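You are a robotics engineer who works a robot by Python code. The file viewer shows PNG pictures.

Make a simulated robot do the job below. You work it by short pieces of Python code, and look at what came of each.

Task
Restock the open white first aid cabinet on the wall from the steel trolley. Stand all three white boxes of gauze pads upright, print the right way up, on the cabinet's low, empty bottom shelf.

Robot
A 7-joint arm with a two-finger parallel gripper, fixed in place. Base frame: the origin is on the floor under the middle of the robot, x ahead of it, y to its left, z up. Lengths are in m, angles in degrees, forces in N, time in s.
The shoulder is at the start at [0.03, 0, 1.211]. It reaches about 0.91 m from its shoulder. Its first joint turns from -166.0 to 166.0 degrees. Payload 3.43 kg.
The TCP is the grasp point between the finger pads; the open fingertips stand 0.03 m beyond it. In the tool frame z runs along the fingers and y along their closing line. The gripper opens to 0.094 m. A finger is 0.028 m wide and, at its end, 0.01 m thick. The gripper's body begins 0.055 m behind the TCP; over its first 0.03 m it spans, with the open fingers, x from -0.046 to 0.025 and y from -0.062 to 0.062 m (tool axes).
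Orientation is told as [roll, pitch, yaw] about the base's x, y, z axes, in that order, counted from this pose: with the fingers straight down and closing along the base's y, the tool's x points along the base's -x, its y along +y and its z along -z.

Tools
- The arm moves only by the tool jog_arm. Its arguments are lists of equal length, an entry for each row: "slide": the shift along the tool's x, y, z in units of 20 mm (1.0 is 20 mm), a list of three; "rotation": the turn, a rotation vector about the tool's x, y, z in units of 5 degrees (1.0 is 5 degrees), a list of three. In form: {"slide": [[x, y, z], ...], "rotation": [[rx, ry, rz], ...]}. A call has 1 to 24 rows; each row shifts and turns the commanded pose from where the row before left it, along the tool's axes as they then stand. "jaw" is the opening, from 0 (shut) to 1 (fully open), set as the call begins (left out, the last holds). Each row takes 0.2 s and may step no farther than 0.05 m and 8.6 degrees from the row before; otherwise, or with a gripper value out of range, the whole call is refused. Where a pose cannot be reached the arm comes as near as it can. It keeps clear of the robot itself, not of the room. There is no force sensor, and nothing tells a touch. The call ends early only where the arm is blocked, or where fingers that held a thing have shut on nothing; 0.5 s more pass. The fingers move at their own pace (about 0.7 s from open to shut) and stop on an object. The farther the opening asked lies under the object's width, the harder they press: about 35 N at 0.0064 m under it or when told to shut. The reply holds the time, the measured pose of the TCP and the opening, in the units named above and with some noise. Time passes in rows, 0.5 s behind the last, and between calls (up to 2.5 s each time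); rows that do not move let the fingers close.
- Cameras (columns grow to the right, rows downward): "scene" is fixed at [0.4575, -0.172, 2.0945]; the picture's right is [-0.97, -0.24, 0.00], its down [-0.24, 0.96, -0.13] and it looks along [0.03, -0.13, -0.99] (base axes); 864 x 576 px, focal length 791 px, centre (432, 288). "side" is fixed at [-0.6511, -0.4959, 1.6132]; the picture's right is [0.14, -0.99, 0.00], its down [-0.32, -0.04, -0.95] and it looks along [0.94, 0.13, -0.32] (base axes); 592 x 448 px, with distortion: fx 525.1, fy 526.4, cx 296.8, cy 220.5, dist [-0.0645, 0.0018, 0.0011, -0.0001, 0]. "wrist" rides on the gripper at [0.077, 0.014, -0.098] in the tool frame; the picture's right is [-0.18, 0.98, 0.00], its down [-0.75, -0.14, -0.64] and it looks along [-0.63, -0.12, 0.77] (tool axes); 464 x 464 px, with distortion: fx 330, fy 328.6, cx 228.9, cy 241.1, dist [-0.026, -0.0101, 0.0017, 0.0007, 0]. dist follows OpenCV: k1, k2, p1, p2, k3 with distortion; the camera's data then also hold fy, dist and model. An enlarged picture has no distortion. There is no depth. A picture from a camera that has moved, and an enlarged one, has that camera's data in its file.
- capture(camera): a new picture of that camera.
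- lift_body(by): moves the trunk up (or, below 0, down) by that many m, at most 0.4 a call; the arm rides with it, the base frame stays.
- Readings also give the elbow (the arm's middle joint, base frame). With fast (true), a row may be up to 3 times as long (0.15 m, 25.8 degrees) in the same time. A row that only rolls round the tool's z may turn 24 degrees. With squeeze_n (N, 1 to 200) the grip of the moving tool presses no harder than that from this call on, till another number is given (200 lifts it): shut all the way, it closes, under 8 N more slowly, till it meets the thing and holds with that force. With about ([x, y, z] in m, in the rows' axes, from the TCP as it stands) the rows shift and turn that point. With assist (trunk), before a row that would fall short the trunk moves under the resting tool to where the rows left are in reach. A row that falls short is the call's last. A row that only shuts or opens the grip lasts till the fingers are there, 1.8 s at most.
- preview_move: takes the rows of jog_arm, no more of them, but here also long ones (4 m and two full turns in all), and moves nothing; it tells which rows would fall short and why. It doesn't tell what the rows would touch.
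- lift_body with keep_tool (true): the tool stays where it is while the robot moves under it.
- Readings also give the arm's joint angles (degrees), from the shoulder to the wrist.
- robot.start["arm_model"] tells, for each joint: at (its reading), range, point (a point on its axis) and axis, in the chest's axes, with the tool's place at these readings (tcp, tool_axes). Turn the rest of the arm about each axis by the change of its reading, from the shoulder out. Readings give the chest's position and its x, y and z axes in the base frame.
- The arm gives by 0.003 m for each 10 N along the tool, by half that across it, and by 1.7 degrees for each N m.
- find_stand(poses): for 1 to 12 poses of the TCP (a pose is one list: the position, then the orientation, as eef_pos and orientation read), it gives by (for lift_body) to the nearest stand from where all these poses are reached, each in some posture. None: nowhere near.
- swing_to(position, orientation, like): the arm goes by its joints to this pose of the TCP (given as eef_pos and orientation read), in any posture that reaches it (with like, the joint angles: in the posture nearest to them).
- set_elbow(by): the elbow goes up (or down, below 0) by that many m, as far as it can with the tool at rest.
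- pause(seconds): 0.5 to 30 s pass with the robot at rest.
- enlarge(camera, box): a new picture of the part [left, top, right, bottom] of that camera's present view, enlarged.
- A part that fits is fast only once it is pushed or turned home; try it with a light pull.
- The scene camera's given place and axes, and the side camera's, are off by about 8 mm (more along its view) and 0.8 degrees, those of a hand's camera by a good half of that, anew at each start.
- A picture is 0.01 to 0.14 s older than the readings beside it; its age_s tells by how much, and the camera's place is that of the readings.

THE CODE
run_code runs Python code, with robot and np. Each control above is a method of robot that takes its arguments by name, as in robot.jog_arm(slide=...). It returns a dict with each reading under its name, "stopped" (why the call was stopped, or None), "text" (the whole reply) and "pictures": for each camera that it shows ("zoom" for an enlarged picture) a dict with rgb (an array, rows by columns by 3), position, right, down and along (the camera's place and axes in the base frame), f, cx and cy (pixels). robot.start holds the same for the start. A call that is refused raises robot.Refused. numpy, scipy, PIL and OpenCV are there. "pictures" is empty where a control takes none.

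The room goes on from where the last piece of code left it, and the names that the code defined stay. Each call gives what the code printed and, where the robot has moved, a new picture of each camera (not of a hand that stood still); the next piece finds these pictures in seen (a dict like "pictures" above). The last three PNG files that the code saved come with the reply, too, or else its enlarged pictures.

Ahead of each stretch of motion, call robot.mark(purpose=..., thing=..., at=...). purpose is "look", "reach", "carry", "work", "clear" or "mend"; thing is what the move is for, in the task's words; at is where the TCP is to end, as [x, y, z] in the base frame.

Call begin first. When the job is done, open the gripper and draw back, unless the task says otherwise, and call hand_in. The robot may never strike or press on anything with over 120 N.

Request:
begin()

```text
The code runs in /workdir/runs/start0.
time_s: 0.0
eef_pos: [0.2607, -0.2809, 1.5331]
orientation: [0.0, 0.1, 0.0]
grip_width: 0.094
joint angles: [39.0, 5.2, -13.3, 61.5, 1.3, 113.5, -51.7]
elbow: [0.0784, -0.0495, 1.5697]
trunk travel left (down, up): [-0.22, 0.37]
chest position: [-0.0006, -0.0009, 1.21]
chest axes: [[1.0, -0.0002, -0.0001], [0.0002, 1.0, 0.0001], [0.0001, -0.0001, 1.0]]
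at 0 s; pictures: scene, wrist, side
```

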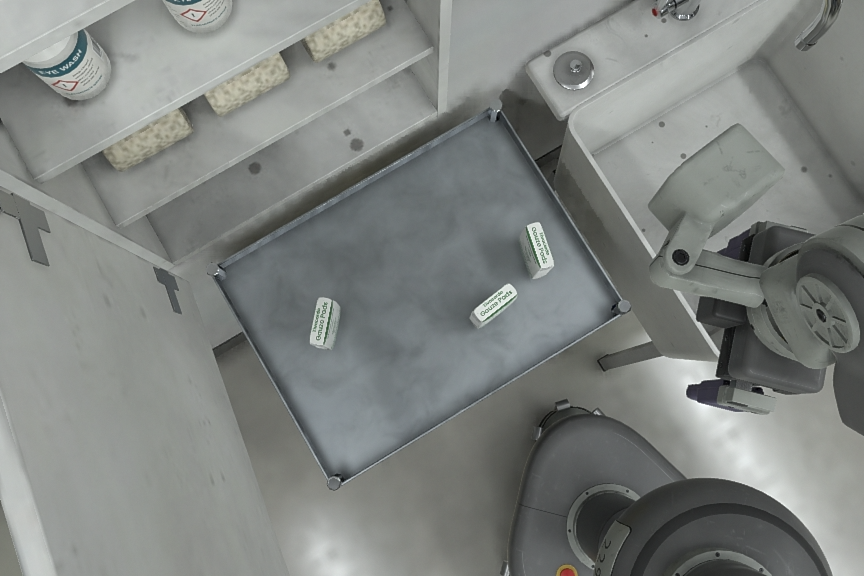

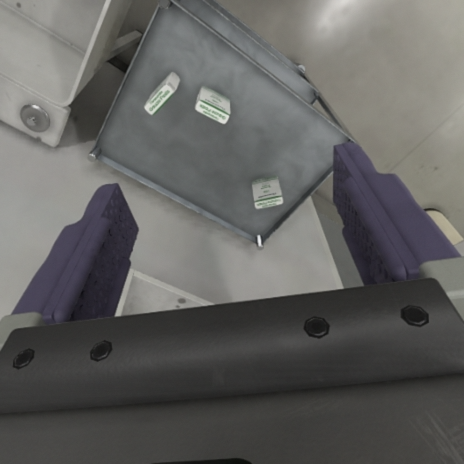

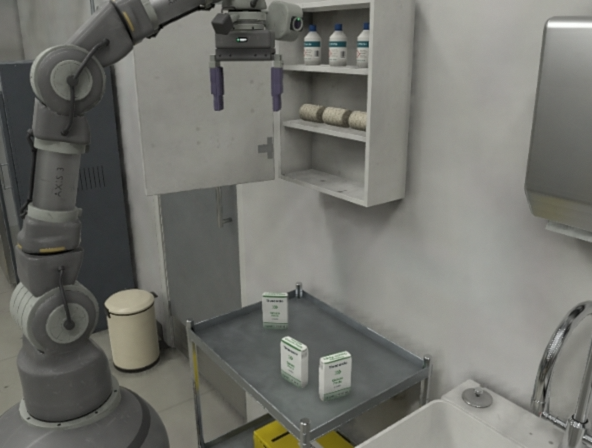

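```python
import json
from PIL import Image
print({k:(v if k not in('pictures',) else list(v)) for k,v in robot.start.items()})
for k,p in robot.start['pictures'].items():
    print(k,{a:b for a,b in p.items() if a!='rgb'})
z1=robot.enlarge(camera='side',box=[240,270,380,410])
z2=robot.enlarge(camera='side',box=[250,80,420,220])
z3=robot.enlarge(camera='scene',box=[440,200,590,350])
print({a:b for a,b in z1['pictures']['zoom'].items() if a!='rgb'}, z1['pictures']['zoom']['rgb'].shape)
```

```text
{'stopped': None, 'text': 'time_s: 0.0\neef_pos: [0.2607, -0.2809, 1.5331]\norientation: [0.0, 0.1, 0.0]\ngrip_width: 0.094\njoint angles: [39.0, 5.2, -13.3, 61.5, 1.3, 113.5, -51.7]\nelbow: [0.0784, -0.0495, 1.5697]\ntrunk travel left (down, up): [-0.22, 0.37]\nchest position: [-0.0006, -0.0009, 1.21]\nchest axes: [[1.0, -0.0002, -0.0001], [0.0002, 1.0, 0.0001], [0.0001, -0.0001, 1.0]]', 'time_s': 0.0, 'eef_pos': [0.2607, -0.2809, 1.5331], 'orientation': [0.0, 0.1, 0.0], 'grip_width': 0.094, 'joint angles': [39.0, 5.2, -13.3, 61.5, 1.3, 113.5, -51.7], 'elbow': [0.0784, -0.0495, 1.5697], 'trunk travel left (down, up)': [-0.22, 0.37], 'chest position': [-0.0006, -0.0009, 1.21], 'chest axes': [[1.0, -0.0002, -0.0001], [0.0002, 1.0, 0.0001], [0.0001, -0.0001, 1.0]], 'pictures': ['scene', 'wrist', 'side'], 'arm_model': {'at': [39.02, 5.15, -13.27, 61.5, 1.29, 113.48, -51.71], 'range': [[-164.0, 164.0], [-84.0, 118.0], [-147.0, 147.0], [2.0, 147.0], [-164.0, 164.0], [-115.0, 115.0], [-172.0, 172.0]], 'point': [[0.0299, 0.0001, -0.1654], [0.0299, 0.0001, 0.0002], [0.0375, -0.006, 0.109], [0.0781, -0.05, 0.3595], [0.1305, -0.1152, 0.4368], [0.2603, -0.2797, 0.5278], [0.2604, -0.2797, 0.4578]], 'axis': [[0.0001, -0.0001, -1.0], [0.6296, 0.7769, 0.0], [0.0696, -0.0564, 0.996], [0.7903,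 0.6123, -0.0206], [0.5681, -0.7199, 0.3986], [0.785, 0.6195, 0.0], [0.0001, -0.0002, -1.0]], 'slides': [False, False, False, False, False, False, False], 'tcp': [0.2604, -0.2797, 0.3228], 'tool_axes': [[-1.0, 0.0002, -0.0001], [0.0002, 1.0, -0.0002], [0.0001, -0.0002, -1.0]]}}
scene {'position': array([ 0.4575, -0.172 ,  2.0945]), 'right': array([-0.9704, -0.2414,  0.    ]), 'down': array([-0.2392,  0.9618, -0.1332]), 'along': array([ 0.0322, -0.1293, -0.9911]), 'f': 791.3, 'cx': 432.0, 'cy': 288.0, 'age_s': 0.053}
wrist {'position': array([ 0.1848, -0.2672,  1.6319]), 'right': array([ 1.841e-01,  9.829e-01, -9.000e-04]), 'down': array([ 0.7533, -0.1405,  0.6424]), 'along': array([ 0.6313, -0.119 , -0.7663]), 'f': 330.0, 'cx': 228.9, 'cy': 241.1, 'fy': 328.6, 'dist': array([-0.026 , -0.0101,  0.0017,  0.0007,  0.    ]), 'model': 'radial', 'age_s': 0.027}
side {'position': array([-0.6511, -0.4959,  1.6132]), 'right': array([ 0.1399, -0.9902,  0.    ]), 'down': array([-0.3161, -0.0447, -0.9477]), 'along': array([ 0.9384,  0.1326, -0.3192]), 'f': 525.1, 'cx': 296.8, 'cy': 220.5, 'fy': 526.4, 'dist': array([-0.0645,  0.0018,  0.0011, -0.0001,  0.    ]), 'model': 'radial', 'age_s': 0.067}
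{'position': array([-0.6511, -0.4959,  1.6132]), 'right': array([ 0.1399, -0.9902,  0.    ]), 'down': array([-0.3161, -0.0447, -0.9477]), 'along': array([ 0.9384,  0.1326, -0.3192]), 'f': 1672.9, 'cx': 253.3, 'cy': -157.3, 'age_s': 0.067} (450, 592, 3)
at 0 s; pictures: 002_zoom.png, 003_zoom.png, 004_zoom.png
```

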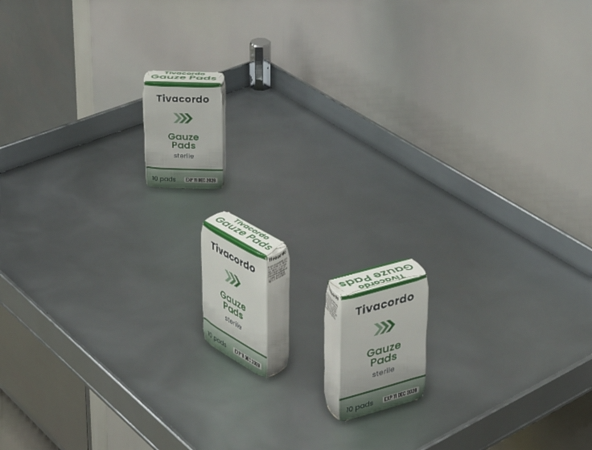

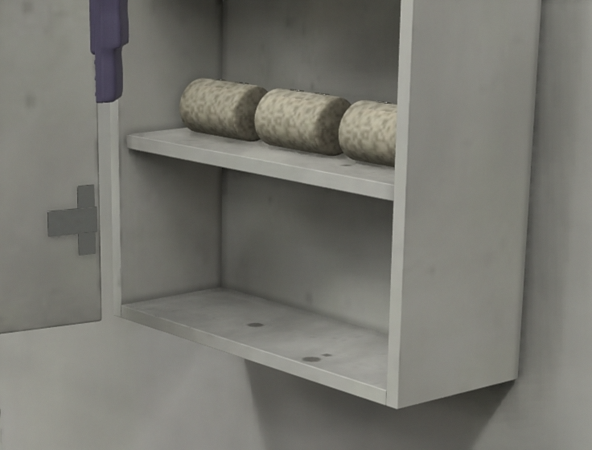

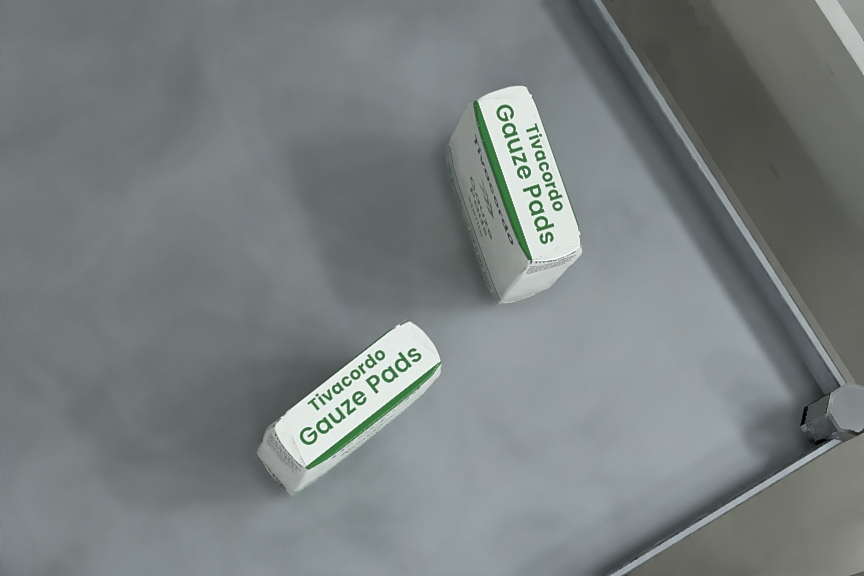

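```python
import cv2
from scipy.spatial.transform import Rotation as Rot
def ray(p,u,v):
    fx=p['f'];fy=p.get('fy',fx)
    if 'dist' in p and p['dist'] is not None:
        K=np.array([[fx,0,p['cx']],[0,fy,p['cy']],[0,0,1]])
        x,y=cv2.undistortPoints(np.array([[[u,v]]],float),K,np.array(p['dist'],float))[0,0]
    else:
        x=(u-p['cx'])/fx;y=(v-p['cy'])/fy
    d=np.array(p['along'])+x*np.array(p['right'])+y*np.array(p['down'])
    return np.array(p['position'],float),d/np.linalg.norm(d)
def proj(p,X):
    X=np.atleast_2d(X)-np.array(p['position'])
    c=np.stack([X@p['right'],X@p['down'],X@p['along']],1)
    fx=p['f'];fy=p.get('fy',fx)
    K=np.array([[fx,0,p['cx']],[0,fy,p['cy']],[0,0,1]])
    d=np.array(p['dist'],float) if 'dist' in p else np.zeros(5)
    return cv2.projectPoints(c,np.zeros(3),np.zeros(3),K,d)[0][:,0]
def tri(*obs):
    A=np.zeros((3,3));b=np.zeros(3);rs=[]
    for p,u,v in obs:
        o,d=ray(p,u,v);M=np.eye(3)-np.outer(d,d);A+=M;b+=M@o;rs.append((o,M))
    X=np.linalg.solve(A,b)
    return X,[round(float(np.linalg.norm(M@(X-o))),4) for o,M in rs]
def atz(p,u,v,z):
    o,d=ray(p,u,v);return o+d*(z-o[2])/d[2]
def zoom(cam,box): return robot.enlarge(camera=cam,box=box)['pictures']['zoom']
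np.set_printoptions(precision=4,suppress=True)
S0=robot.start['pictures']
sideBoxes=z1['pictures']['zoom'];sideCab=z2['pictures']['zoom'];sceneBC=z3['pictures']['zoom']
sceneA=zoom('scene',[255,275,399,371])
wristB=zoom('wrist',[125,50,305,230])
sceneCab=zoom('scene',[70,0,490,300])
```

```text
at 0 s; pictures: 005_zoom.png, 006_zoom.png, 007_zoom.png
```

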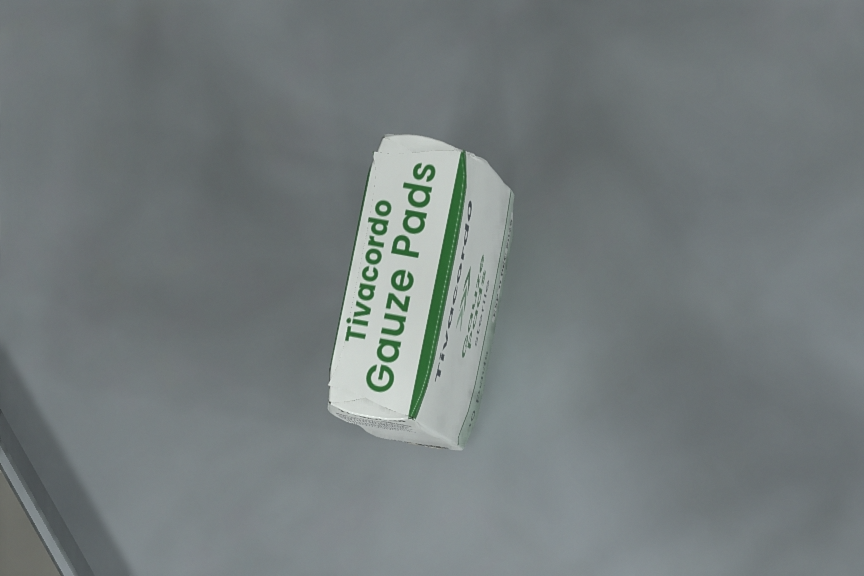

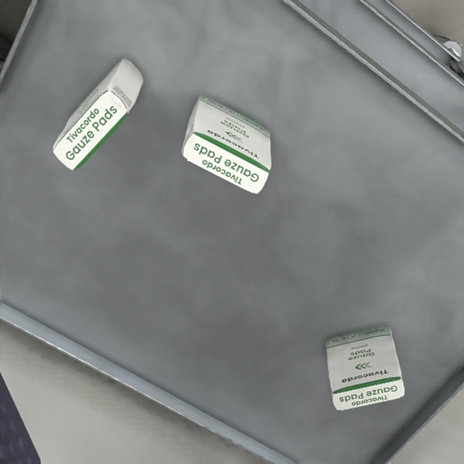

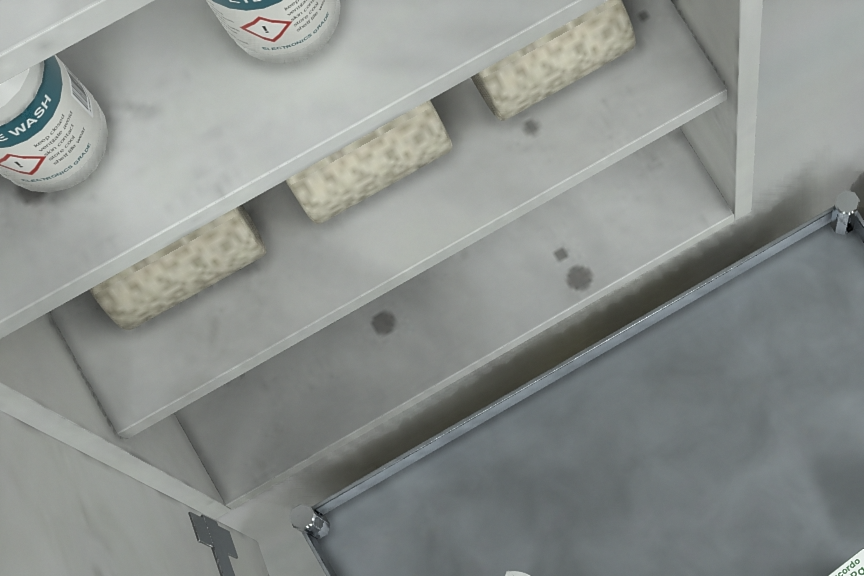

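```python
pts={
'spotL':[(sceneCab,383,322),(sideCab,255.5,325)],
'spotR':[(sceneCab,579,278),(sideCab,311,359.5)],
'spotS':[(sceneCab,561,254.5),(sideCab,327,355)],
'botFL':[(sceneCab,227,504),(sideCab,121,306)],
'botFR':[(sceneCab,733,214),(sideCab,387,391)],
'midFLtop':[(sceneCab,118,432),(sideCab,128,136)],
'midFLbot':[(sceneCab,127,438),(sideCab,128,149)],
'A_top':[(sceneA,397,275),(sideBoxes,184,76.5),(wristB,369,397)],
'B_top':[(sceneBC,357,394),(sideBoxes,245,233),(wristB,225,166)],
'C_top':[(sceneBC,527,174),(sideBoxes,377,277),(wristB,91,130)],
'postBackL':[(S0['scene'],214,271),(S0['side'],298,284),(S0['wrist'],259,246)],
'postBackR':[(S0['scene'],496,105),(S0['side'],427,358),(S0['wrist'],92,157)],
'postFrontR':[(S0['scene'],624,306),(S0['side'],304,422)],
'postFrontL':[(S0['scene'],334,484),(S0['side'],189,322),(S0['wrist'],354,143)],
}
P={}
for k,v in pts.items():
    P[k],e=tri(*v);print(k,P[k],e)
    if len(v)==3: print('    ',tri(*v[:2]),tri(v[0],v[2]),tri(*v[1:]))
```

```text
spotL [ 0.7035 -0.3679  1.2652] [0.0067, 0.0067]
spotR [ 0.603  -0.42    1.2647] [0.0071, 0.0071]
spotS [ 0.6164 -0.4312  1.2649] [0.0075, 0.0075]
botFL [ 0.7593 -0.2457  1.2648] [0.0054, 0.0054]
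botFR [ 0.5275 -0.4791  1.2633] [0.008, 0.008]
midFLtop [ 0.7639 -0.2531  1.4118] [0.0048, 0.0048]
midFLbot [ 0.764  -0.2528  1.4008] [0.005, 0.005]
A_top [ 0.6407 -0.2473  0.9555] [0.0119, 0.0052, 0.0067]
     (array([ 0.6405, -0.2439,  0.9548]), [0.0086, 0.0086]) (array([ 0.6396, -0.2447,  0.9564]), [0.0093, 0.0093]) (array([ 0.6411, -0.2532,  0.9565]), [0.0007, 0.0007])
B_top [ 0.4016 -0.3356  0.9535] [0.0133, 0.0054, 0.0079]
     (array([ 0.4019, -0.3317,  0.9523]), [0.0093, 0.0093]) (array([ 0.4006, -0.3327,  0.9558]), [0.0106, 0.0106]) (array([ 0.4014, -0.3422,  0.9554]), [0.0012, 0.0012])
C_top [ 0.3567 -0.4337  0.9537] [0.0132, 0.0069, 0.0065]
     (array([ 0.3581, -0.4306,  0.9519]), [0.0099, 0.0099]) (array([ 0.3557, -0.4293,  0.9574]), [0.0098, 0.0098]) (array([ 0.3555, -0.44  ,  0.9565]), [0.0004, 0.0004])
postBackL [ 0.8262 -0.2872  0.8989] [0.0141, 0.0045, 0.0108]
     (array([ 0.8284, -0.2817,  0.8987]), [0.0089, 0.0089]) (array([ 0.8308, -0.286 ,  0.8881]), [0.0121, 0.0121]) (array([ 0.8134, -0.295 ,  0.909 ]), [0.0024, 0.0024])
postBackR [ 0.4682 -0.6492  0.8964] [0.0131, 0.0062, 0.007]
     (array([ 0.4698, -0.6466,  0.8932]), [0.0096, 0.0096]) (array([ 0.4654, -0.6399,  0.9096]), [0.0097, 0.0097]) (array([ 0.4674, -0.6553,  0.899 ]), [0.0003, 0.0003])
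postFrontR [ 0.2068 -0.381   0.8926] [0.0084, 0.0084]
postFrontL [ 0.564  -0.022   0.8861] [0.0141, 0.0065, 0.0149]
     (array([ 0.5693, -0.0158,  0.8894]), [0.0075, 0.0075]) (array([ 0.5759, -0.0101,  0.8341]), [0.0097, 0.0097]) (array([ 0.5433, -0.0377,  0.9054]), [0.0037, 0.0037])
at 0 s; pictures: none, as the robot has not moved
```

```python
sideHand=zoom('side',[160,0,330,128])
sceneHand=zoom('scene',[600,110,864,440])
sceneBase=zoom('scene',[480,370,864,576])
```

```text
at 0 s; pictures: 008_zoom.png, 009_zoom.png, 010_zoom.png
```

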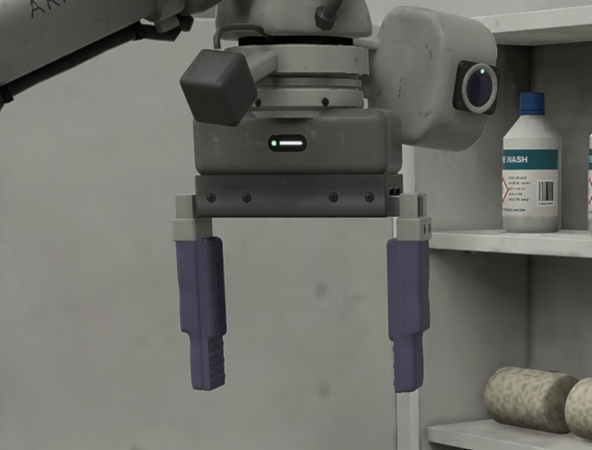

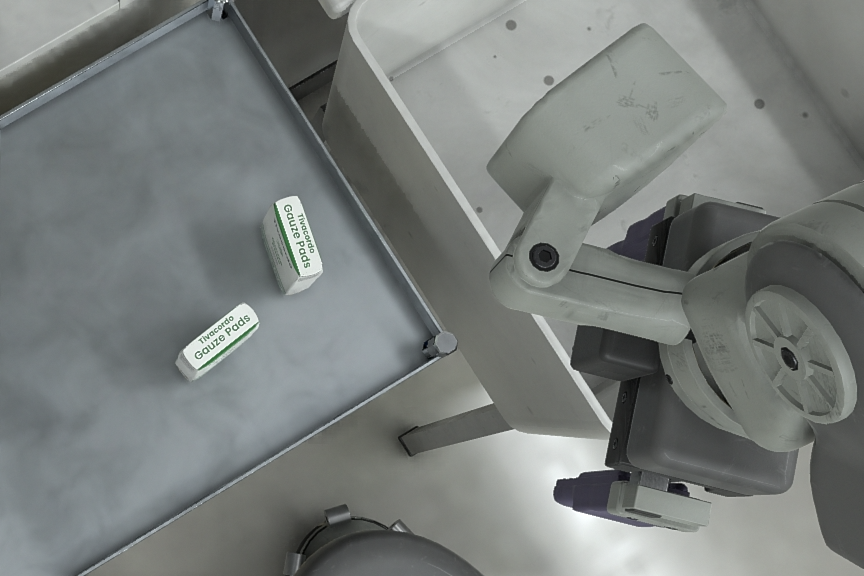

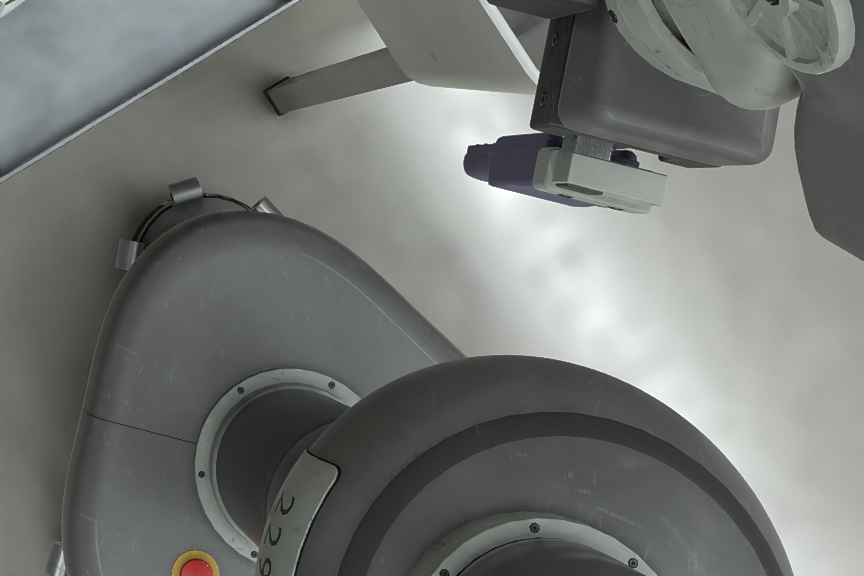

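```python
print('body',tri((sceneHand,610,115),(sideHand,435,75)))
tcp=np.array(robot.start['eef_pos'])
R0=np.array([[-1,0,0],[0,1,0],[0,0,-1.]])
def Rof(o): return Rot.from_euler('xyz',o,degrees=True).as_matrix()@R0
def oof(R): return Rot.from_matrix(R@R0.T).as_euler('xyz',degrees=True)
R=Rof(robot.start['orientation'])
for s in (1,-1):
    X=tcp+R@np.array([0,s*0.052,0.03])
    print(X,proj(sideHand,X),proj(sceneHand,X),proj(sceneBase,X),proj(S0['wrist'],X))
print('cam',proj(sideHand,S0['wrist']['position']))
for z in (1.62,1.64,1.66):
    print(z,[ (atz(sceneHand,u,v,z)-tcp) for u,v in [(490,270),(487,168),(645,25),(725,105),(543,257),(575,350)]])
print(robot.preview_move.__doc__)
```

```text
body (array([ 0.3286, -0.3338,  1.6547]), [0.002, 0.002])
[ 0.2606 -0.2289  1.5031] [[210.9096 386.8675]] [[591.6372 478.0233]] [[512.8868 143.6994]] [[348.4955 169.8844]]
[ 0.2606 -0.3329  1.5031] [[409.9547 390.2854]] [[638.5845 244.262 ]] [[ 573.4075 -157.6464]] [[121.4352 206.4584]]
cam [[233.0942 117.2969]]
1.62 [array([0.0873, 0.0012, 0.0869]), array([ 0.0958, -0.0341,  0.0869]), array([ 0.0519, -0.0988,  0.0869]), array([ 0.0188, -0.0768,  0.0869]), array([ 0.0704, -0.0078,  0.0869]), array([0.0531, 0.0215, 0.0869])]
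1.64 [array([0.0919, 0.0057, 0.1069]), array([ 0.1001, -0.0281,  0.1069]), array([ 0.058 , -0.09  ,  0.1069]), array([ 0.0263, -0.0689,  0.1069]), array([ 0.0757, -0.0028,  0.1069]), array([0.0591, 0.0252, 0.1069])]
1.66 [array([0.0966, 0.0103, 0.1269]), array([ 0.1043, -0.0221,  0.1269]), array([ 0.0641, -0.0813,  0.1269]), array([ 0.0338, -0.0611,  0.1269]), array([0.081 , 0.0021, 0.1269]), array([0.0652, 0.0289, 0.1269])]
None
at 0 s; pictures: none, as the robot has not moved
```

```python
sideBC=zoom('side',[268,328,367,403])
sideA=zoom('side',[228,272,327,347])
sideShelf=zoom('side',[270,112,390,212])
```

```text
at 0 s; pictures: 011_zoom.png, 012_zoom.png, 013_zoom.png
```

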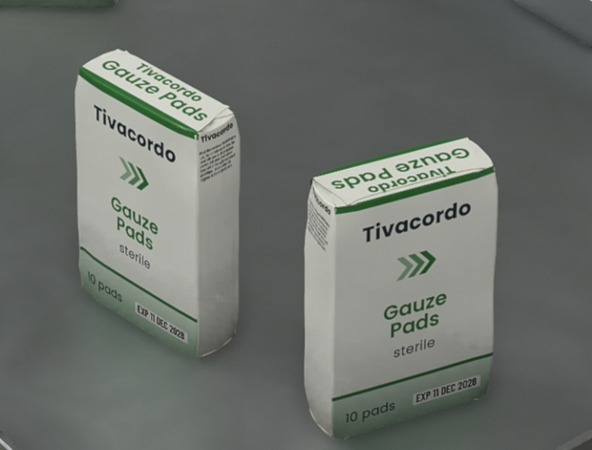

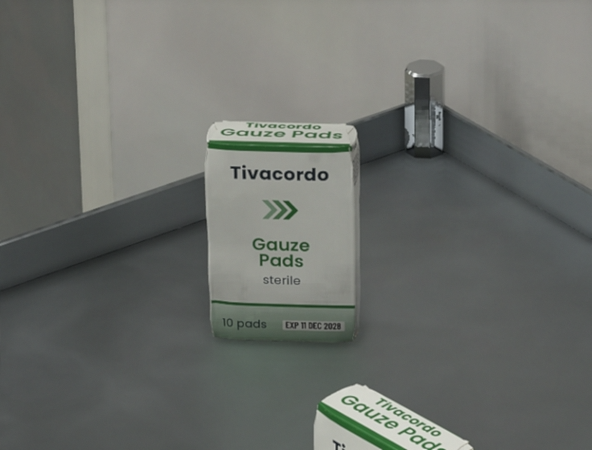

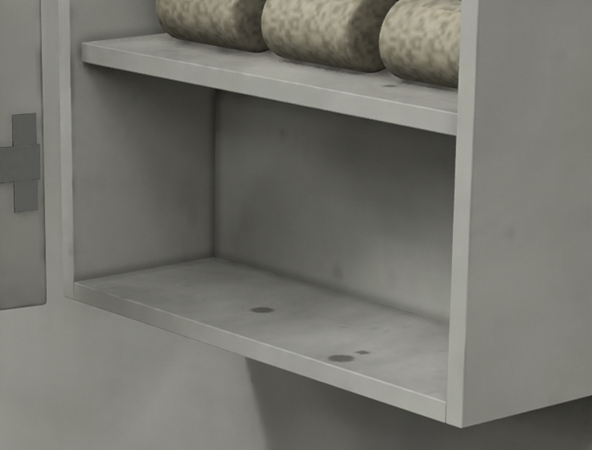

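```python
wristBC=zoom('wrist',[138,50,238,150])
wristA=zoom('wrist',[225,170,305,250])
sceneTr=zoom('scene',[190,85,650,500])
```

```text
at 0 s; pictures: 014_zoom.png, 015_zoom.png, 016_zoom.png
```

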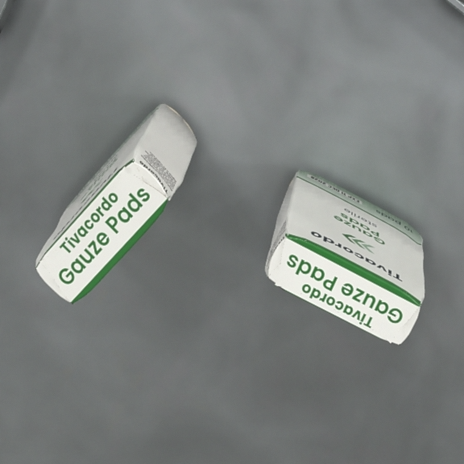

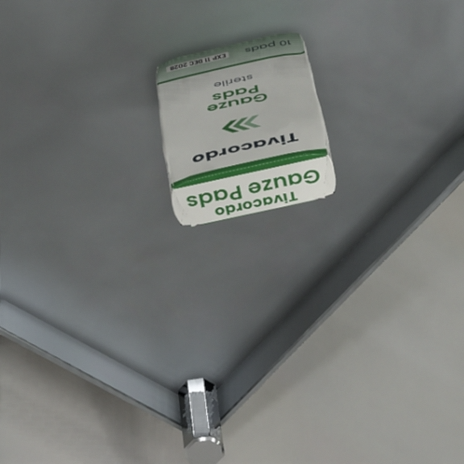

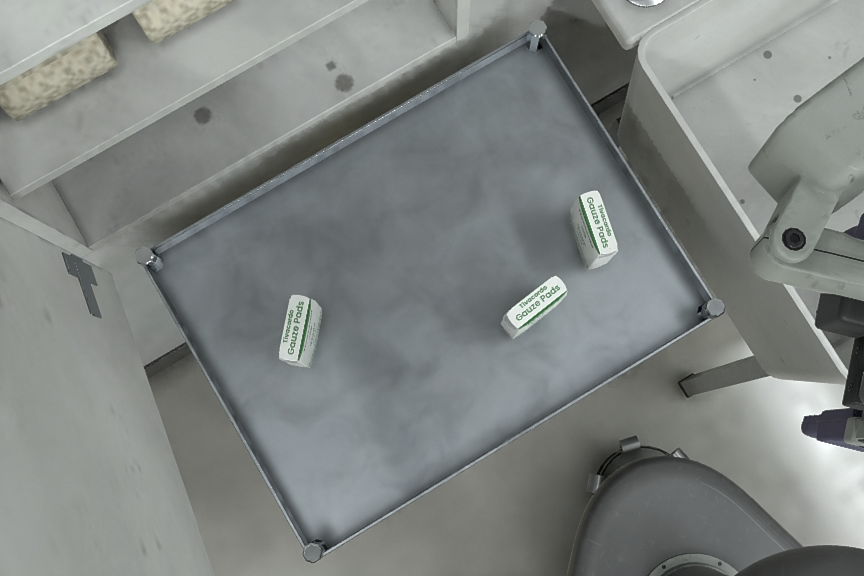

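```python
from scipy.optimize import least_squares
for p in (sceneA,sceneBC,sceneCab,sceneHand,sceneBase,sceneTr,S0['scene']): p['cam']='scene'
for p in (sideA,sideBC,sideShelf,sideCab,sideBoxes,sideHand,S0['side']): p['cam']='side'
for p in (wristA,wristB,wristBC,S0['wrist']): p['cam']='wrist'
CAL={c:np.zeros(6) for c in('scene','side','wrist')}
def cor(p,cal=None):
    c=(cal or CAL)[p['cam']]
    M=np.stack([p['right'],p['down'],p['along']],1)
    M2=M@Rot.from_rotvec(c[3:]).as_matrix()
    q={k:v for k,v in p.items()}
    q['position']=np.array(p['position'])+M@c[:3];q['right'],q['down'],q['along']=M2.T
    return q
OBS={
'AG':[(sceneA,380,378),(sideA,226,132),(wristA,311,177)],
'As':[(sceneA,424,171),(sideA,337,135),(wristA,193,201)],
'BG':[(sceneBC,309,437),(sideBC,109,66),(wristBC,395,315)],
'Bs':[(sceneBC,414,354),(sideBC,203,118),(wristBC,293,261)],
'CG':[(sceneBC,505,113),(sideBC,461,154),(wristBC,67,276)],
'Cs':[(sceneBC,546,238),(sideBC,336,186),(wristBC,143,195)],
'postBL':[(sceneCab,304,517),(sideA,424,66),(wristA,205,451)],
'spotL':[(sceneCab,383,322),(sideShelf,262,310)],
'spotR':[(sceneCab,579,278),(sideShelf,341,358)],
'spotS':[(sceneCab,561,254.5),(sideShelf,362.5,352.5)],
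'spotM':[(sceneCab,531,127),(sideShelf,389,86)],
'botFL':[(sceneCab,227,504),(sideShelf,74,282)],
'botFR':[(sceneCab,733,214),(sideShelf,446,402)],
'midFLtop':[(sceneCab,118,432),(sideShelf,82,43)],
'midFLbot':[(sceneCab,127,438),(sideShelf,83,62)],
}
KN=[(sideHand,208,388,tcp+R@np.array([0,0.052,0.03]),0.0015),(sideHand,408,391,tcp+R@np.array([0,-0.052,0.03]),0.0015),
    (sceneBase,465,160,tcp+R@np.array([-0.009,0.052,0.03]),0.004)]
SAMEZ=[['AG','As','BG','Bs','CG','Cs'],['spotL','spotR','spotS','botFL','botFR'],['spotM','midFLtop']]
def bundle():
    global CAL,P
    names=list(OBS);X0=np.array([tri(*[(cor(p),u,v) for p,u,v in OBS[k]])[0] for k in names])
    def un(x): return {c:x[6*i:6*i+6] for i,c in enumerate(('scene','side','wrist'))},dict(zip(names,x[18:].reshape(-1,3)))
    def f(x):
        cal,Q=un(x);r=[]
        for c,s in(('scene',1),('side',1),('wrist',.55)):
            r+=list(cal[c]/(s*np.array([.005,.005,.009,.008,.008,.008])))
        cache={}
        def C(p):
            if id(p) not in cache: cache[id(p)]=cor(p,cal)
            return cache[id(p)]
        for k in names:
            for p,u,v in OBS[k]:
                q=C(p);d=np.linalg.norm(Q[k]-q['position'])
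                sg=0.0007 if p['cam']!='wrist' else 0.0007+0.0012*d
                r+=list((proj(q,Q[k])[0]-[u,v])/q['f']*d/sg)
        for p,u,v,X,sg in KN:
            q=C(p);d=np.linalg.norm(X-q['position']);r+=list((proj(q,X)[0]-[u,v])/q['f']*d/sg)
        for g in SAMEZ:
            z=np.array([Q[k][2] for k in g]);r+=list((z-z.mean())/0.0007)
        return np.array(r)
    s=least_squares(f,np.r_[CAL['scene'],CAL['side'],CAL['wrist'],X0.ravel()])
    CAL,Q=un(s.x);P.update(Q)
    sd=np.sqrt(np.diag(np.linalg.inv(s.jac.T@s.jac)))[18:].reshape(-1,3)
    print('cost',s.cost,len(s.fun),'max',np.abs(s.fun).max())
    for c in CAL: print(c,CAL[c][:3],np.degrees(CAL[c][3:]))
    for k,e in zip(names,sd): print(k,Q[k],e)
bundle()
zt=np.mean([P[k][2] for k in SAMEZ[0]])
for n,p,cs in(('A',sceneA,[(381,137),(466,152),(410,420),(328,404),(420,137),(368,416)]),('B',sceneBC,[(275,424),(408,321),(441,364),(306,469),(429,338),(287,448)]),('C',sceneBC,[(474,101),(526,86),(581,249),(529,263),(500,88),(556,260)])):
    X=np.array([atz(cor(p),u,v,zt-0.002) for u,v in cs]);print(n,X[:4].mean(0),[np.linalg.norm(X[i]-X[(i+1)%4]).round(4) for i in range(4)],np.linalg.norm(X[4]-X[5]),[np.degrees(np.arctan2(*(X[i]-X[(i+1)%4])[1::-1])).round(1) for i in range(4)])
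    d=P[n+'s']-P[n+'G'];print(np.degrees(np.arctan2(d[1],d[0])))
def ctri(*o): return tri(*[(cor(p),u,v) for p,u,v in o])
print('A bottom',ctri((sideA,213,340),(wristA,300,34)),ctri((sideA,355,342),(wristA,156,63)))
print('back-left corner',atz(cor(sideShelf),215,257,P['botFL'][2]))
```

```text
cost 5.112107185251356 111 max 1.613639628036788
scene [ 0.0014 -0.0011 -0.0068] [ 0.7396  0.1884 -0.1474]
side [ 0.0004 -0.0031  0.0036] [-0.1548 -0.0358  0.3352]
wrist [ 0.001  -0.0006 -0.0035] [0.0139 0.0878 0.0924]
AG [ 0.635  -0.226   0.9574] [0.0053 0.0026 0.0053]
As [ 0.638  -0.2773  0.9575] [0.0054 0.0025 0.0053]
BG [ 0.4122 -0.3185  0.9574] [0.004  0.0023 0.0052]
Bs [ 0.3808 -0.3595  0.9572] [0.0039 0.0023 0.0052]
CG [ 0.3684 -0.4591  0.9574] [0.0039 0.0025 0.0053]
Cs [ 0.342  -0.4149  0.9573] [0.0038 0.0024 0.0052]
postBL [ 0.8273 -0.2916  0.9038] [0.0072 0.003  0.0063]
spotL [ 0.7033 -0.3741  1.266 ] [0.0049 0.0022 0.0029]
spotR [ 0.6021 -0.4267  1.2661] [0.0042 0.0021 0.0028]
spotS [ 0.6157 -0.4377  1.266 ] [0.0043 0.0022 0.0029]
spotM [ 0.6179 -0.4485  1.413 ] [0.004  0.0021 0.0021]
botFL [ 0.7587 -0.2519  1.266 ] [0.0054 0.0022 0.0029]
botFR [ 0.5261 -0.4853  1.2659] [0.0038 0.0022 0.0028]
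midFLtop [ 0.7643 -0.2581  1.4127] [0.0052 0.0021 0.0021]
midFLbot [ 0.7646 -0.2582  1.401 ] [0.0052 0.0021 0.0023]
A [ 0.6379 -0.2508  0.9554] [np.float64(0.0211), np.float64(0.0664), np.float64(0.0202), np.float64(0.066)] 0.06886031330725949 [np.float64(4.1), np.float64(-86.6), np.float64(-176.9), np.float64(94.1)]
-86.65320107759882
B [ 0.398  -0.3392  0.9554] [np.float64(0.0646), np.float64(0.0207), np.float64(0.0656), np.float64(0.0207)] 0.06894640936132586 [np.float64(51.9), np.float64(-39.2), np.float64(-128.1), np.float64(138.2)]
-127.44838882215603
C [ 0.3544 -0.4381  0.9554] [np.float64(0.021), np.float64(0.0669), np.float64(0.0208), np.float64(0.0665)] 0.07033388494138929 [np.float64(30.5), np.float64(-58.7), np.float64(-150.7), np.float64(121.6)]
120.87710807129106
A bottom (array([ 0.6265, -0.2186,  0.8525]), [0.0001, 0.0001]) (array([ 0.6273, -0.286 ,  0.856 ]), [0.0002, 0.0002])
back-left corner [ 0.8363 -0.3311  1.266 ]
at 0 s; pictures: none, as the robot has not moved
```

```python
from scipy.interpolate import CubicSpline, PchipInterpolator
print('door free corner',atz(cor(S0['side']),146,194,1.256),'hinge',atz(cor(S0['side']),274,179,1.256))
def Rg(az,tilt): return Rof([0,-(90-tilt),az])
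def hv(az): return np.array([np.cos(np.radians(az)),np.sin(np.radians(az)),0])
UP=np.array([0,0,1.])
def rows(p0,Ra,poses):
    sl=[];ro=[];p=np.array(p0,float);Rc=Ra
    for q,Rn in poses:
        sl.append((Rc.T@(q-p)/0.02).tolist());ro.append((Rot.from_matrix(Rc.T@Rn).as_rotvec(degrees=True)/5).tolist());p=q;Rc=Rn
    return dict(slide=sl,rotation=ro)
def rounded(W,rad):
    W=[np.array(w,float) for w in W];out=[W[0]]
    for i in range(1,len(W)-1):
        r=rad[i-1] if hasattr(rad,'__len__') else rad
        a=W[i-1]-W[i];b=W[i+1]-W[i];la=np.linalg.norm(a);lb=np.linalg.norm(b)
        A=W[i]+a/la*min(r,la*(1 if i==1 else .5));B=W[i]+b/lb*min(r,lb*(1 if i==len(W)-2 else .5))
        for t in np.linspace(0,1,30): out.append((1-t)**2*A+2*t*(1-t)*W[i]+t*t*B)
    out.append(W[-1]);out=np.array(out)
    s=np.r_[0,np.cumsum(np.linalg.norm(np.diff(out,axis=0),axis=1))]
    return (lambda u: np.array([np.interp(u*s[-1],s,out[:,k]) for k in range(3)])),s[-1]
def prof(n,ramp=3):
    v=np.array([min(1,(i+.6)/ramp,(n-i-.4)/ramp) for i in range(n)]);return np.cumsum(v)/v.sum()
def path(W,Ra,Rb,rad=0.1,win=(0,1),vmax=0.042,wmax=7.5,ramp=3,n=None):
    f,L=rounded(W,rad);ea=oof(Ra);eb=oof(Rb)
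    for m in ([n] if n else range(2,60)):
        us=prof(m,ramp);poses=[]
        for u in us:
            w=np.clip((u-win[0])/(win[1]-win[0]),0,1)
            poses.append((f(u),Rof(ea+(eb-ea)*w)))
        r=rows(W[0],Ra,poses)
        if np.linalg.norm(r['slide'],axis=1).max()*.02<=vmax and np.linalg.norm(r['rotation'],axis=1).max()*5<=wmax: break
    return poses
ZT=0.854;TILT=30;H=0.066;OFF=0.011
BOX={'A':(np.array([0.6379,-0.2508,0]),3.5),'B':(np.array([0.398,-0.3392,0]),-38.0),'C':(np.array([0.3544,-0.4381,0]),-148.8)}
def grasp(n):
    c,az=BOX[n];return c*[1,1,0]-OFF*hv(az)+UP*(ZT+H),Rg(az,TILT)
CF=(P['botFL']+P['botFR'])/2;AZC=-45.0
def cab(s,d,z): return CF+s*hv(AZC+90)+d*hv(AZC)+z*UP
Rp=Rg(AZC,TILT)
cur=(tcp.copy(),Rof(robot.start['orientation']))
g,Rb=grasp('B');pre=g-0.075*Rb[:,2]
print(g,pre,Rb[:,2])
ps=path([cur[0],pre-0.02*Rb[:,2]+0.03*UP,pre],cur[1],Rb,win=(0,.92));print(len(ps))
r=robot.preview_move(**rows(*cur,ps));print(r['text'])
seq=[]
for n,s in(('B',0),('A',.098),('C',-.098)):
    g,Rb=grasp(n)
    seq+=[(g-0.075*Rb[:,2],Rb),(g,Rb),(g+.08*UP,Rb),(cab(s,-.07,H+.012),Rp),(cab(s,.025,H),Rp),(cab(s,-.08,H+.01),Rp)]
r=robot.preview_move(**rows(*cur,seq[:12]));print(r['text'])
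r=robot.preview_move(**rows(*cur,seq[9:]));print(r['text'])
```

```text
door free corner [0.5587 0.0599 1.256 ] hinge [ 0.7447 -0.235   1.256 ]
[ 0.3893 -0.3324  0.92  ] [ 0.3381 -0.2924  0.9575] [ 0.6824 -0.5332 -0.5   ]
17
would fall short: row 12, 13, 14, 15, 16 (row 12: joint 4 at its end (1 is at the shoulder); short by 0.037 m and 5.0 degrees; another posture of the arm reaches the last pose; with assist the robot looks for a place from which the rows are in reach)
would fall short: row 1, 2, 3 (row 1: joint 4 at its end (1 is at the shoulder); short by 0.151 m and 19.0 degrees; another posture of the arm reaches the last pose; with assist the robot looks for a place from which the rows are in reach)
every row is in reach
at 0 s; pictures: scene, wrist, side
```

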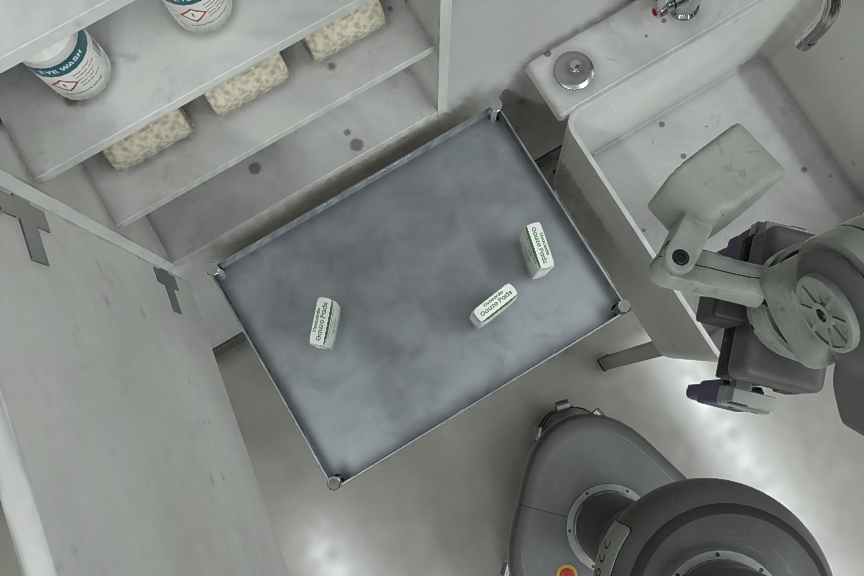

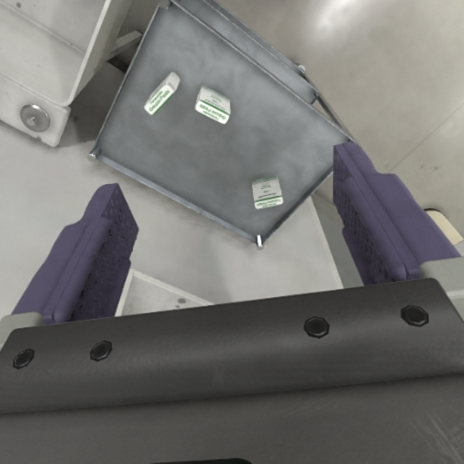

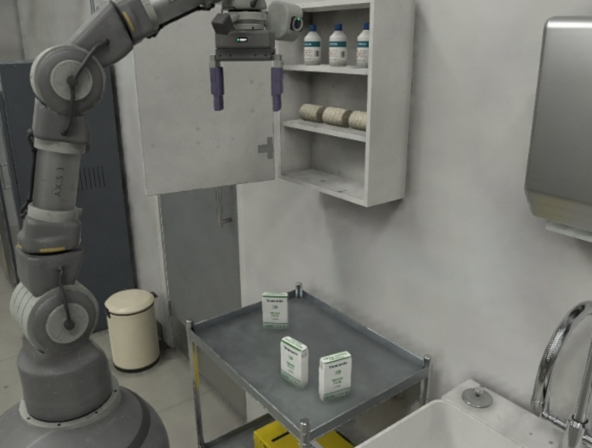

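```python
AM=robot.start['arm_model'];Q0=np.array(AM['at']);RNG=np.array(AM['range']);CH=np.array(robot.start['chest position'])
def fk(q,ch=None):
    ch=CH if ch is None else np.array(ch)
    M=np.eye(3);t=np.zeros(3);pts=[]
    for i in range(7):
        a=np.array(AM['axis'][i]);a/=np.linalg.norm(a);p=np.array(AM['point'][i]);pts.append(M@p+t+ch)
        Ri=Rot.from_rotvec(a*np.radians(q[i]-Q0[i])).as_matrix()
        t=t+M@(p-Ri@p);M=M@Ri
    return M@np.array(AM['tcp'])+t+ch,M@np.array(AM['tool_axes']).T,np.array(pts)
def ik(p,Rt,q0,ch=None):
    def f(q):
        a,Rm,_=fk(q,ch);return np.r_[(a-p)*100,Rot.from_matrix(Rt.T@Rm).as_rotvec()*30,(q-q0)*0.002]
    s=least_squares(f,np.clip(q0,RNG[:,0]+.01,RNG[:,1]-.01),bounds=(RNG[:,0],RNG[:,1]));return s.x,np.linalg.norm(s.fun[:3])/100
for q4 in (120,130,140,147):
    q=Q0.copy();q[3]=q4;a,_,pp=fk(q);print(q4,np.linalg.norm(pp[5]-pp[1]))
def sim(poses,q,every=1,ch=None):
    for i,(p,Rt) in enumerate(poses):
        q,e=ik(p,Rt,q,ch)
        if i%every==0 or i==len(poses)-1:
            pp=fk(q,ch)[2];print(i+1,p.round(3),q.round(0),round(e,3),'elb',pp[3].round(2),'wr',pp[5].round(2),np.linalg.norm(pp[5]-pp[1]).round(3))
    return q
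q=sim(ps,Q0)
```

```text
120 0.41567494849923986
130 0.36470538982516204
140 0.31102215523051313
147 0.2720668565833702
1 [ 0.262 -0.281  1.525] [ 39.   4. -13.  64.   2. 111. -51.] 0.0 elb [ 0.07 -0.05  1.57] wr [ 0.26 -0.28  1.73] 0.633
2 [ 0.264 -0.281  1.503] [ 39.   2. -13.  71.   3. 105. -49.] 0.0 elb [ 0.06 -0.04  1.57] wr [ 0.25 -0.28  1.71] 0.613
3 [ 0.268 -0.281  1.468] [ 39.  -2. -13.  82.   5.  95. -47.] 0.0 elb [ 0.04 -0.02  1.58] wr [ 0.24 -0.28  1.67] 0.579
4 [ 0.273 -0.281  1.427] [ 39.  -5. -13.  92.   7.  84. -45.] 0.0 elb [ 0.03 -0.01  1.58] wr [ 0.23 -0.28  1.63] 0.539
5 [ 0.278 -0.281  1.387] [ 39.  -7. -13. 102.  10.  73. -44.] 0.0 elb [ 0.02 -0.    1.58] wr [ 0.22 -0.27  1.58] 0.499
6 [ 0.283 -0.281  1.346] [ 39.  -9. -14. 111.  13.  61. -45.] 0.0 elb [0.01 0.   1.58] wr [ 0.21 -0.26  1.54] 0.458
7 [ 0.288 -0.281  1.305] [ 39.  -9. -15. 120.  17.  50. -47.] 0.0 elb [0.01 0.01 1.58] wr [ 0.2  -0.26  1.49] 0.417
8 [ 0.293 -0.281  1.265] [ 38.  -8. -16. 128.  25.  38. -52.] 0.0 elb [0.01 0.   1.58] wr [ 0.2  -0.25  1.44] 0.377
9 [ 0.298 -0.281  1.224] [ 36.  -6. -19. 135.  40.  26. -66.] 0.0 elb [ 0.02 -0.01  1.58] wr [ 0.19 -0.24  1.39] 0.338
10 [ 0.302 -0.281  1.183] [  35.   -1.  -20.  141.   76.   19. -100.] 0.0 elb [ 0.04 -0.03  1.57] wr [ 0.18 -0.23  1.34] 0.303
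11 [ 0.307 -0.282  1.142] [  30.    6.  -25.  147.  121.   24. -143.] 0.0 elb [ 0.08 -0.05  1.57] wr [ 0.18 -0.21  1.29] 0.274
12 [ 0.312 -0.282  1.102] [  25.   18.  -31.  147.  137.   37. -154.] 0.014 elb [ 0.15 -0.08  1.55] wr [ 0.19 -0.22  1.24] 0.272
13 [ 0.317 -0.282  1.061] [  23.   31.  -31.  147.  150.   53. -158.] 0.024 elb [ 0.22 -0.1   1.5 ] wr [ 0.2  -0.21  1.19] 0.272
14 [ 0.323 -0.284  1.021] [  21.   46.  -30.  147.  163.   70. -159.] 0.021 elb [ 0.29 -0.12  1.44] wr [ 0.2  -0.2   1.13] 0.272
15 [ 0.33  -0.287  0.986] [  27.   52.  -24.  147.  164.   79. -163.] 0.009 elb [ 0.3  -0.15  1.41] wr [ 0.18 -0.19  1.09] 0.272
16 [ 0.336 -0.291  0.965] [  39.   53.  -13.  144.  164.   79. -172.] 0.011 elb [ 0.27 -0.2   1.4 ] wr [ 0.18 -0.2   1.07] 0.286
17 [ 0.338 -0.292  0.957] [  39.   55.  -13.  143.  164.   79. -172.] 0.011 elb [ 0.27 -0.21  1.39] wr [ 0.18 -0.2   1.06] 0.293
at 0 s; pictures: none, as the robot has not moved
```

```python
def probe(cur,poses):
    r=rows(*cur,poses);print('  path:',robot.preview_move(**r)['text'][:200])
    for sg in(1,-1):
        rr={k:list(v) for k,v in r.items()}
        m=min(24-len(poses),6)
        for i in range(m):
            rr['slide'].append([0,0,0]);rr['rotation'].append([0,0,sg*330/m/5])
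        print('  roll',sg,330/m,robot.preview_move(**rr)['text'][:150])
g,Rb=grasp('B');pre=g-0.065*Rb[:,2]
qB,e=ik(pre,Rb,np.array([39,55,-13,143,0,-78,0.]));print(qB,e)
qG,e=ik(g,Rb,qB);print(qG)
for u in np.linspace(0,1,11):
    a,Rm,pp=fk(Q0+(qB-Q0)*u);print(round(u,1),a,oof(Rm).round(0))
ps=path([cur[0],[0.40,-0.34,1.2],pre],cur[1],Rb,rad=0.4,win=(0,.95));print(len(ps))
q=sim(ps,Q0)
probe(cur,ps)
```

```text
[ 38.4281  55.7101  -7.9251 141.9367  -7.6691 -77.9784   4.8494] 4.42389412595632e-07
[ 38.1228  60.3669  -7.0291 129.9705  -6.532  -70.6388   5.6782]
0.0 [ 0.2598 -0.2806  1.5328] [-0. -0. -0.]
0.1 [ 0.3152 -0.3425  1.4564] [-6. -3. -5.]
0.2 [ 0.3588 -0.3914  1.3746] [-11.  -7.  -9.]
0.3 [ 0.3905 -0.4258  1.2913] [-15. -12. -12.]
0.4 [ 0.4107 -0.445   1.2104] [-18. -18. -14.]
0.5 [ 0.4202 -0.4488  1.1354] [-21. -24. -16.]
0.6 [ 0.4198 -0.4382  1.0697] [-21. -31. -17.]
0.7 [ 0.4106 -0.415   1.0165] [-21. -38. -19.]
0.8 [ 0.394  -0.3815  0.9781] [-17. -46. -22.]
0.9 [ 0.3716 -0.3412  0.9565] [-11. -53. -28.]
1.0 [ 0.345  -0.2978  0.9525] [ -0. -60. -38.]
18
1 [ 0.264 -0.282  1.526] [ 39.   5. -13.  63.   2. 112. -51.] 0.0 elb [ 0.08 -0.05  1.57] wr [ 0.26 -0.28  1.73] 0.636
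2 [ 0.271 -0.285  1.507] [ 39.   3. -13.  69.   3. 106. -49.] 0.0 elb [ 0.07 -0.04  1.57] wr [ 0.26 -0.29  1.71] 0.621
3 [ 0.284 -0.29   1.475] [ 39.   2. -13.  76.   5.  97. -47.] 0.0 elb [ 0.06 -0.04  1.57] wr [ 0.26 -0.29  1.68] 0.597
4 [ 0.297 -0.296  1.438] [ 39.   0. -13.  85.   8.  87. -45.] 0.0 elb [ 0.05 -0.03  1.57] wr [ 0.26 -0.29  1.64] 0.567
5 [ 0.309 -0.301  1.401] [ 39.  -1. -13.  93.  10.  77. -44.] 0.0 elb [ 0.05 -0.03  1.57] wr [ 0.26 -0.29  1.6 ] 0.537
6 [ 0.32  -0.305  1.364] [ 39.  -1. -13. 100.  13.  66. -43.] 0.0 elb [ 0.05 -0.03  1.57] wr [ 0.25 -0.29  1.56] 0.506
7 [ 0.331 -0.309  1.326] [ 39.  -1. -13. 108.  17.  56. -45.] 0.0 elb [ 0.05 -0.03  1.57] wr [ 0.25 -0.29  1.51] 0.474
8 [ 0.339 -0.311  1.288] [ 39.  -0. -13. 115.  22.  45. -47.] 0.0 elb [ 0.05 -0.03  1.57] wr [ 0.25 -0.28  1.47] 0.442
9 [ 0.347 -0.314  1.249] [ 39.   2. -13. 121.  31.  34. -54.] 0.0 elb [ 0.06 -0.04  1.57] wr [ 0.25 -0.28  1.42] 0.411
10 [ 0.353 -0.315  1.21 ] [ 41.   5. -11. 127.  48.  24. -69.] 0.0 elb [ 0.07 -0.05  1.57] wr [ 0.24 -0.27  1.38] 0.381
11 [ 0.357 -0.315  1.171] [  44.    9.   -8.  132.   83.   17. -103.] 0.0 elb [ 0.09 -0.07  1.56] wr [ 0.24 -0.26  1.33] 0.353
12 [ 0.36  -0.315  1.132] [  33.   15.  -19.  137.  123.   24. -139.] 0.0 elb [ 0.13 -0.08  1.55] wr [ 0.23 -0.25  1.28] 0.328
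13 [ 0.36  -0.313  1.092] [  27.   23.  -25.  140.  143.   36. -155.] 0.0 elb [ 0.18 -0.09  1.53] wr [ 0.23 -0.24  1.23] 0.309
14 [ 0.359 -0.31   1.053] [  26.   33.  -25.  143.  155.   50. -161.] 0.0 elb [ 0.23 -0.11  1.5 ] wr [ 0.22 -0.22  1.18] 0.296
15 [ 0.355 -0.307  1.014] [  25.   43.  -23.  144.  164.   64. -163.] 0.0 elb [ 0.27 -0.13  1.45] wr [ 0.22 -0.21  1.13] 0.29
16 [ 0.35  -0.302  0.981] [  18.   55.  -33.  143.  164.   76. -153.] 0.009 elb [ 0.32 -0.12  1.39] wr [ 0.2  -0.21  1.09] 0.295
17 [ 0.347 -0.299  0.96 ] [  39.   54.  -12.  142.  164.   76. -172.] 0.011 elb [ 0.27 -0.21  1.4 ] wr [ 0.19 -0.21  1.07] 0.301
18 [ 0.345 -0.298  0.952] [  39.   55.  -12.  141.  164.   78. -172.] 0.011 elb [ 0.27 -0.21  1.39] wr [ 0.19 -0.21  1.06] 0.303
  path: every row is in reach
  roll 1 55.0 would fall short: row 24 (row 24: joint 2, 7 at its end (1 is at the shoulder); short by 0.001 m and 43.0 degrees; another posture of the arm reaches 
  roll -1 55.0 would fall short: row 24 (row 24: joint 2, 7 at its end (1 is at the shoulder); short by 0.001 m and 53.0 degrees; another posture of the arm reaches
at 0 s; pictures: scene, wrist, side
```

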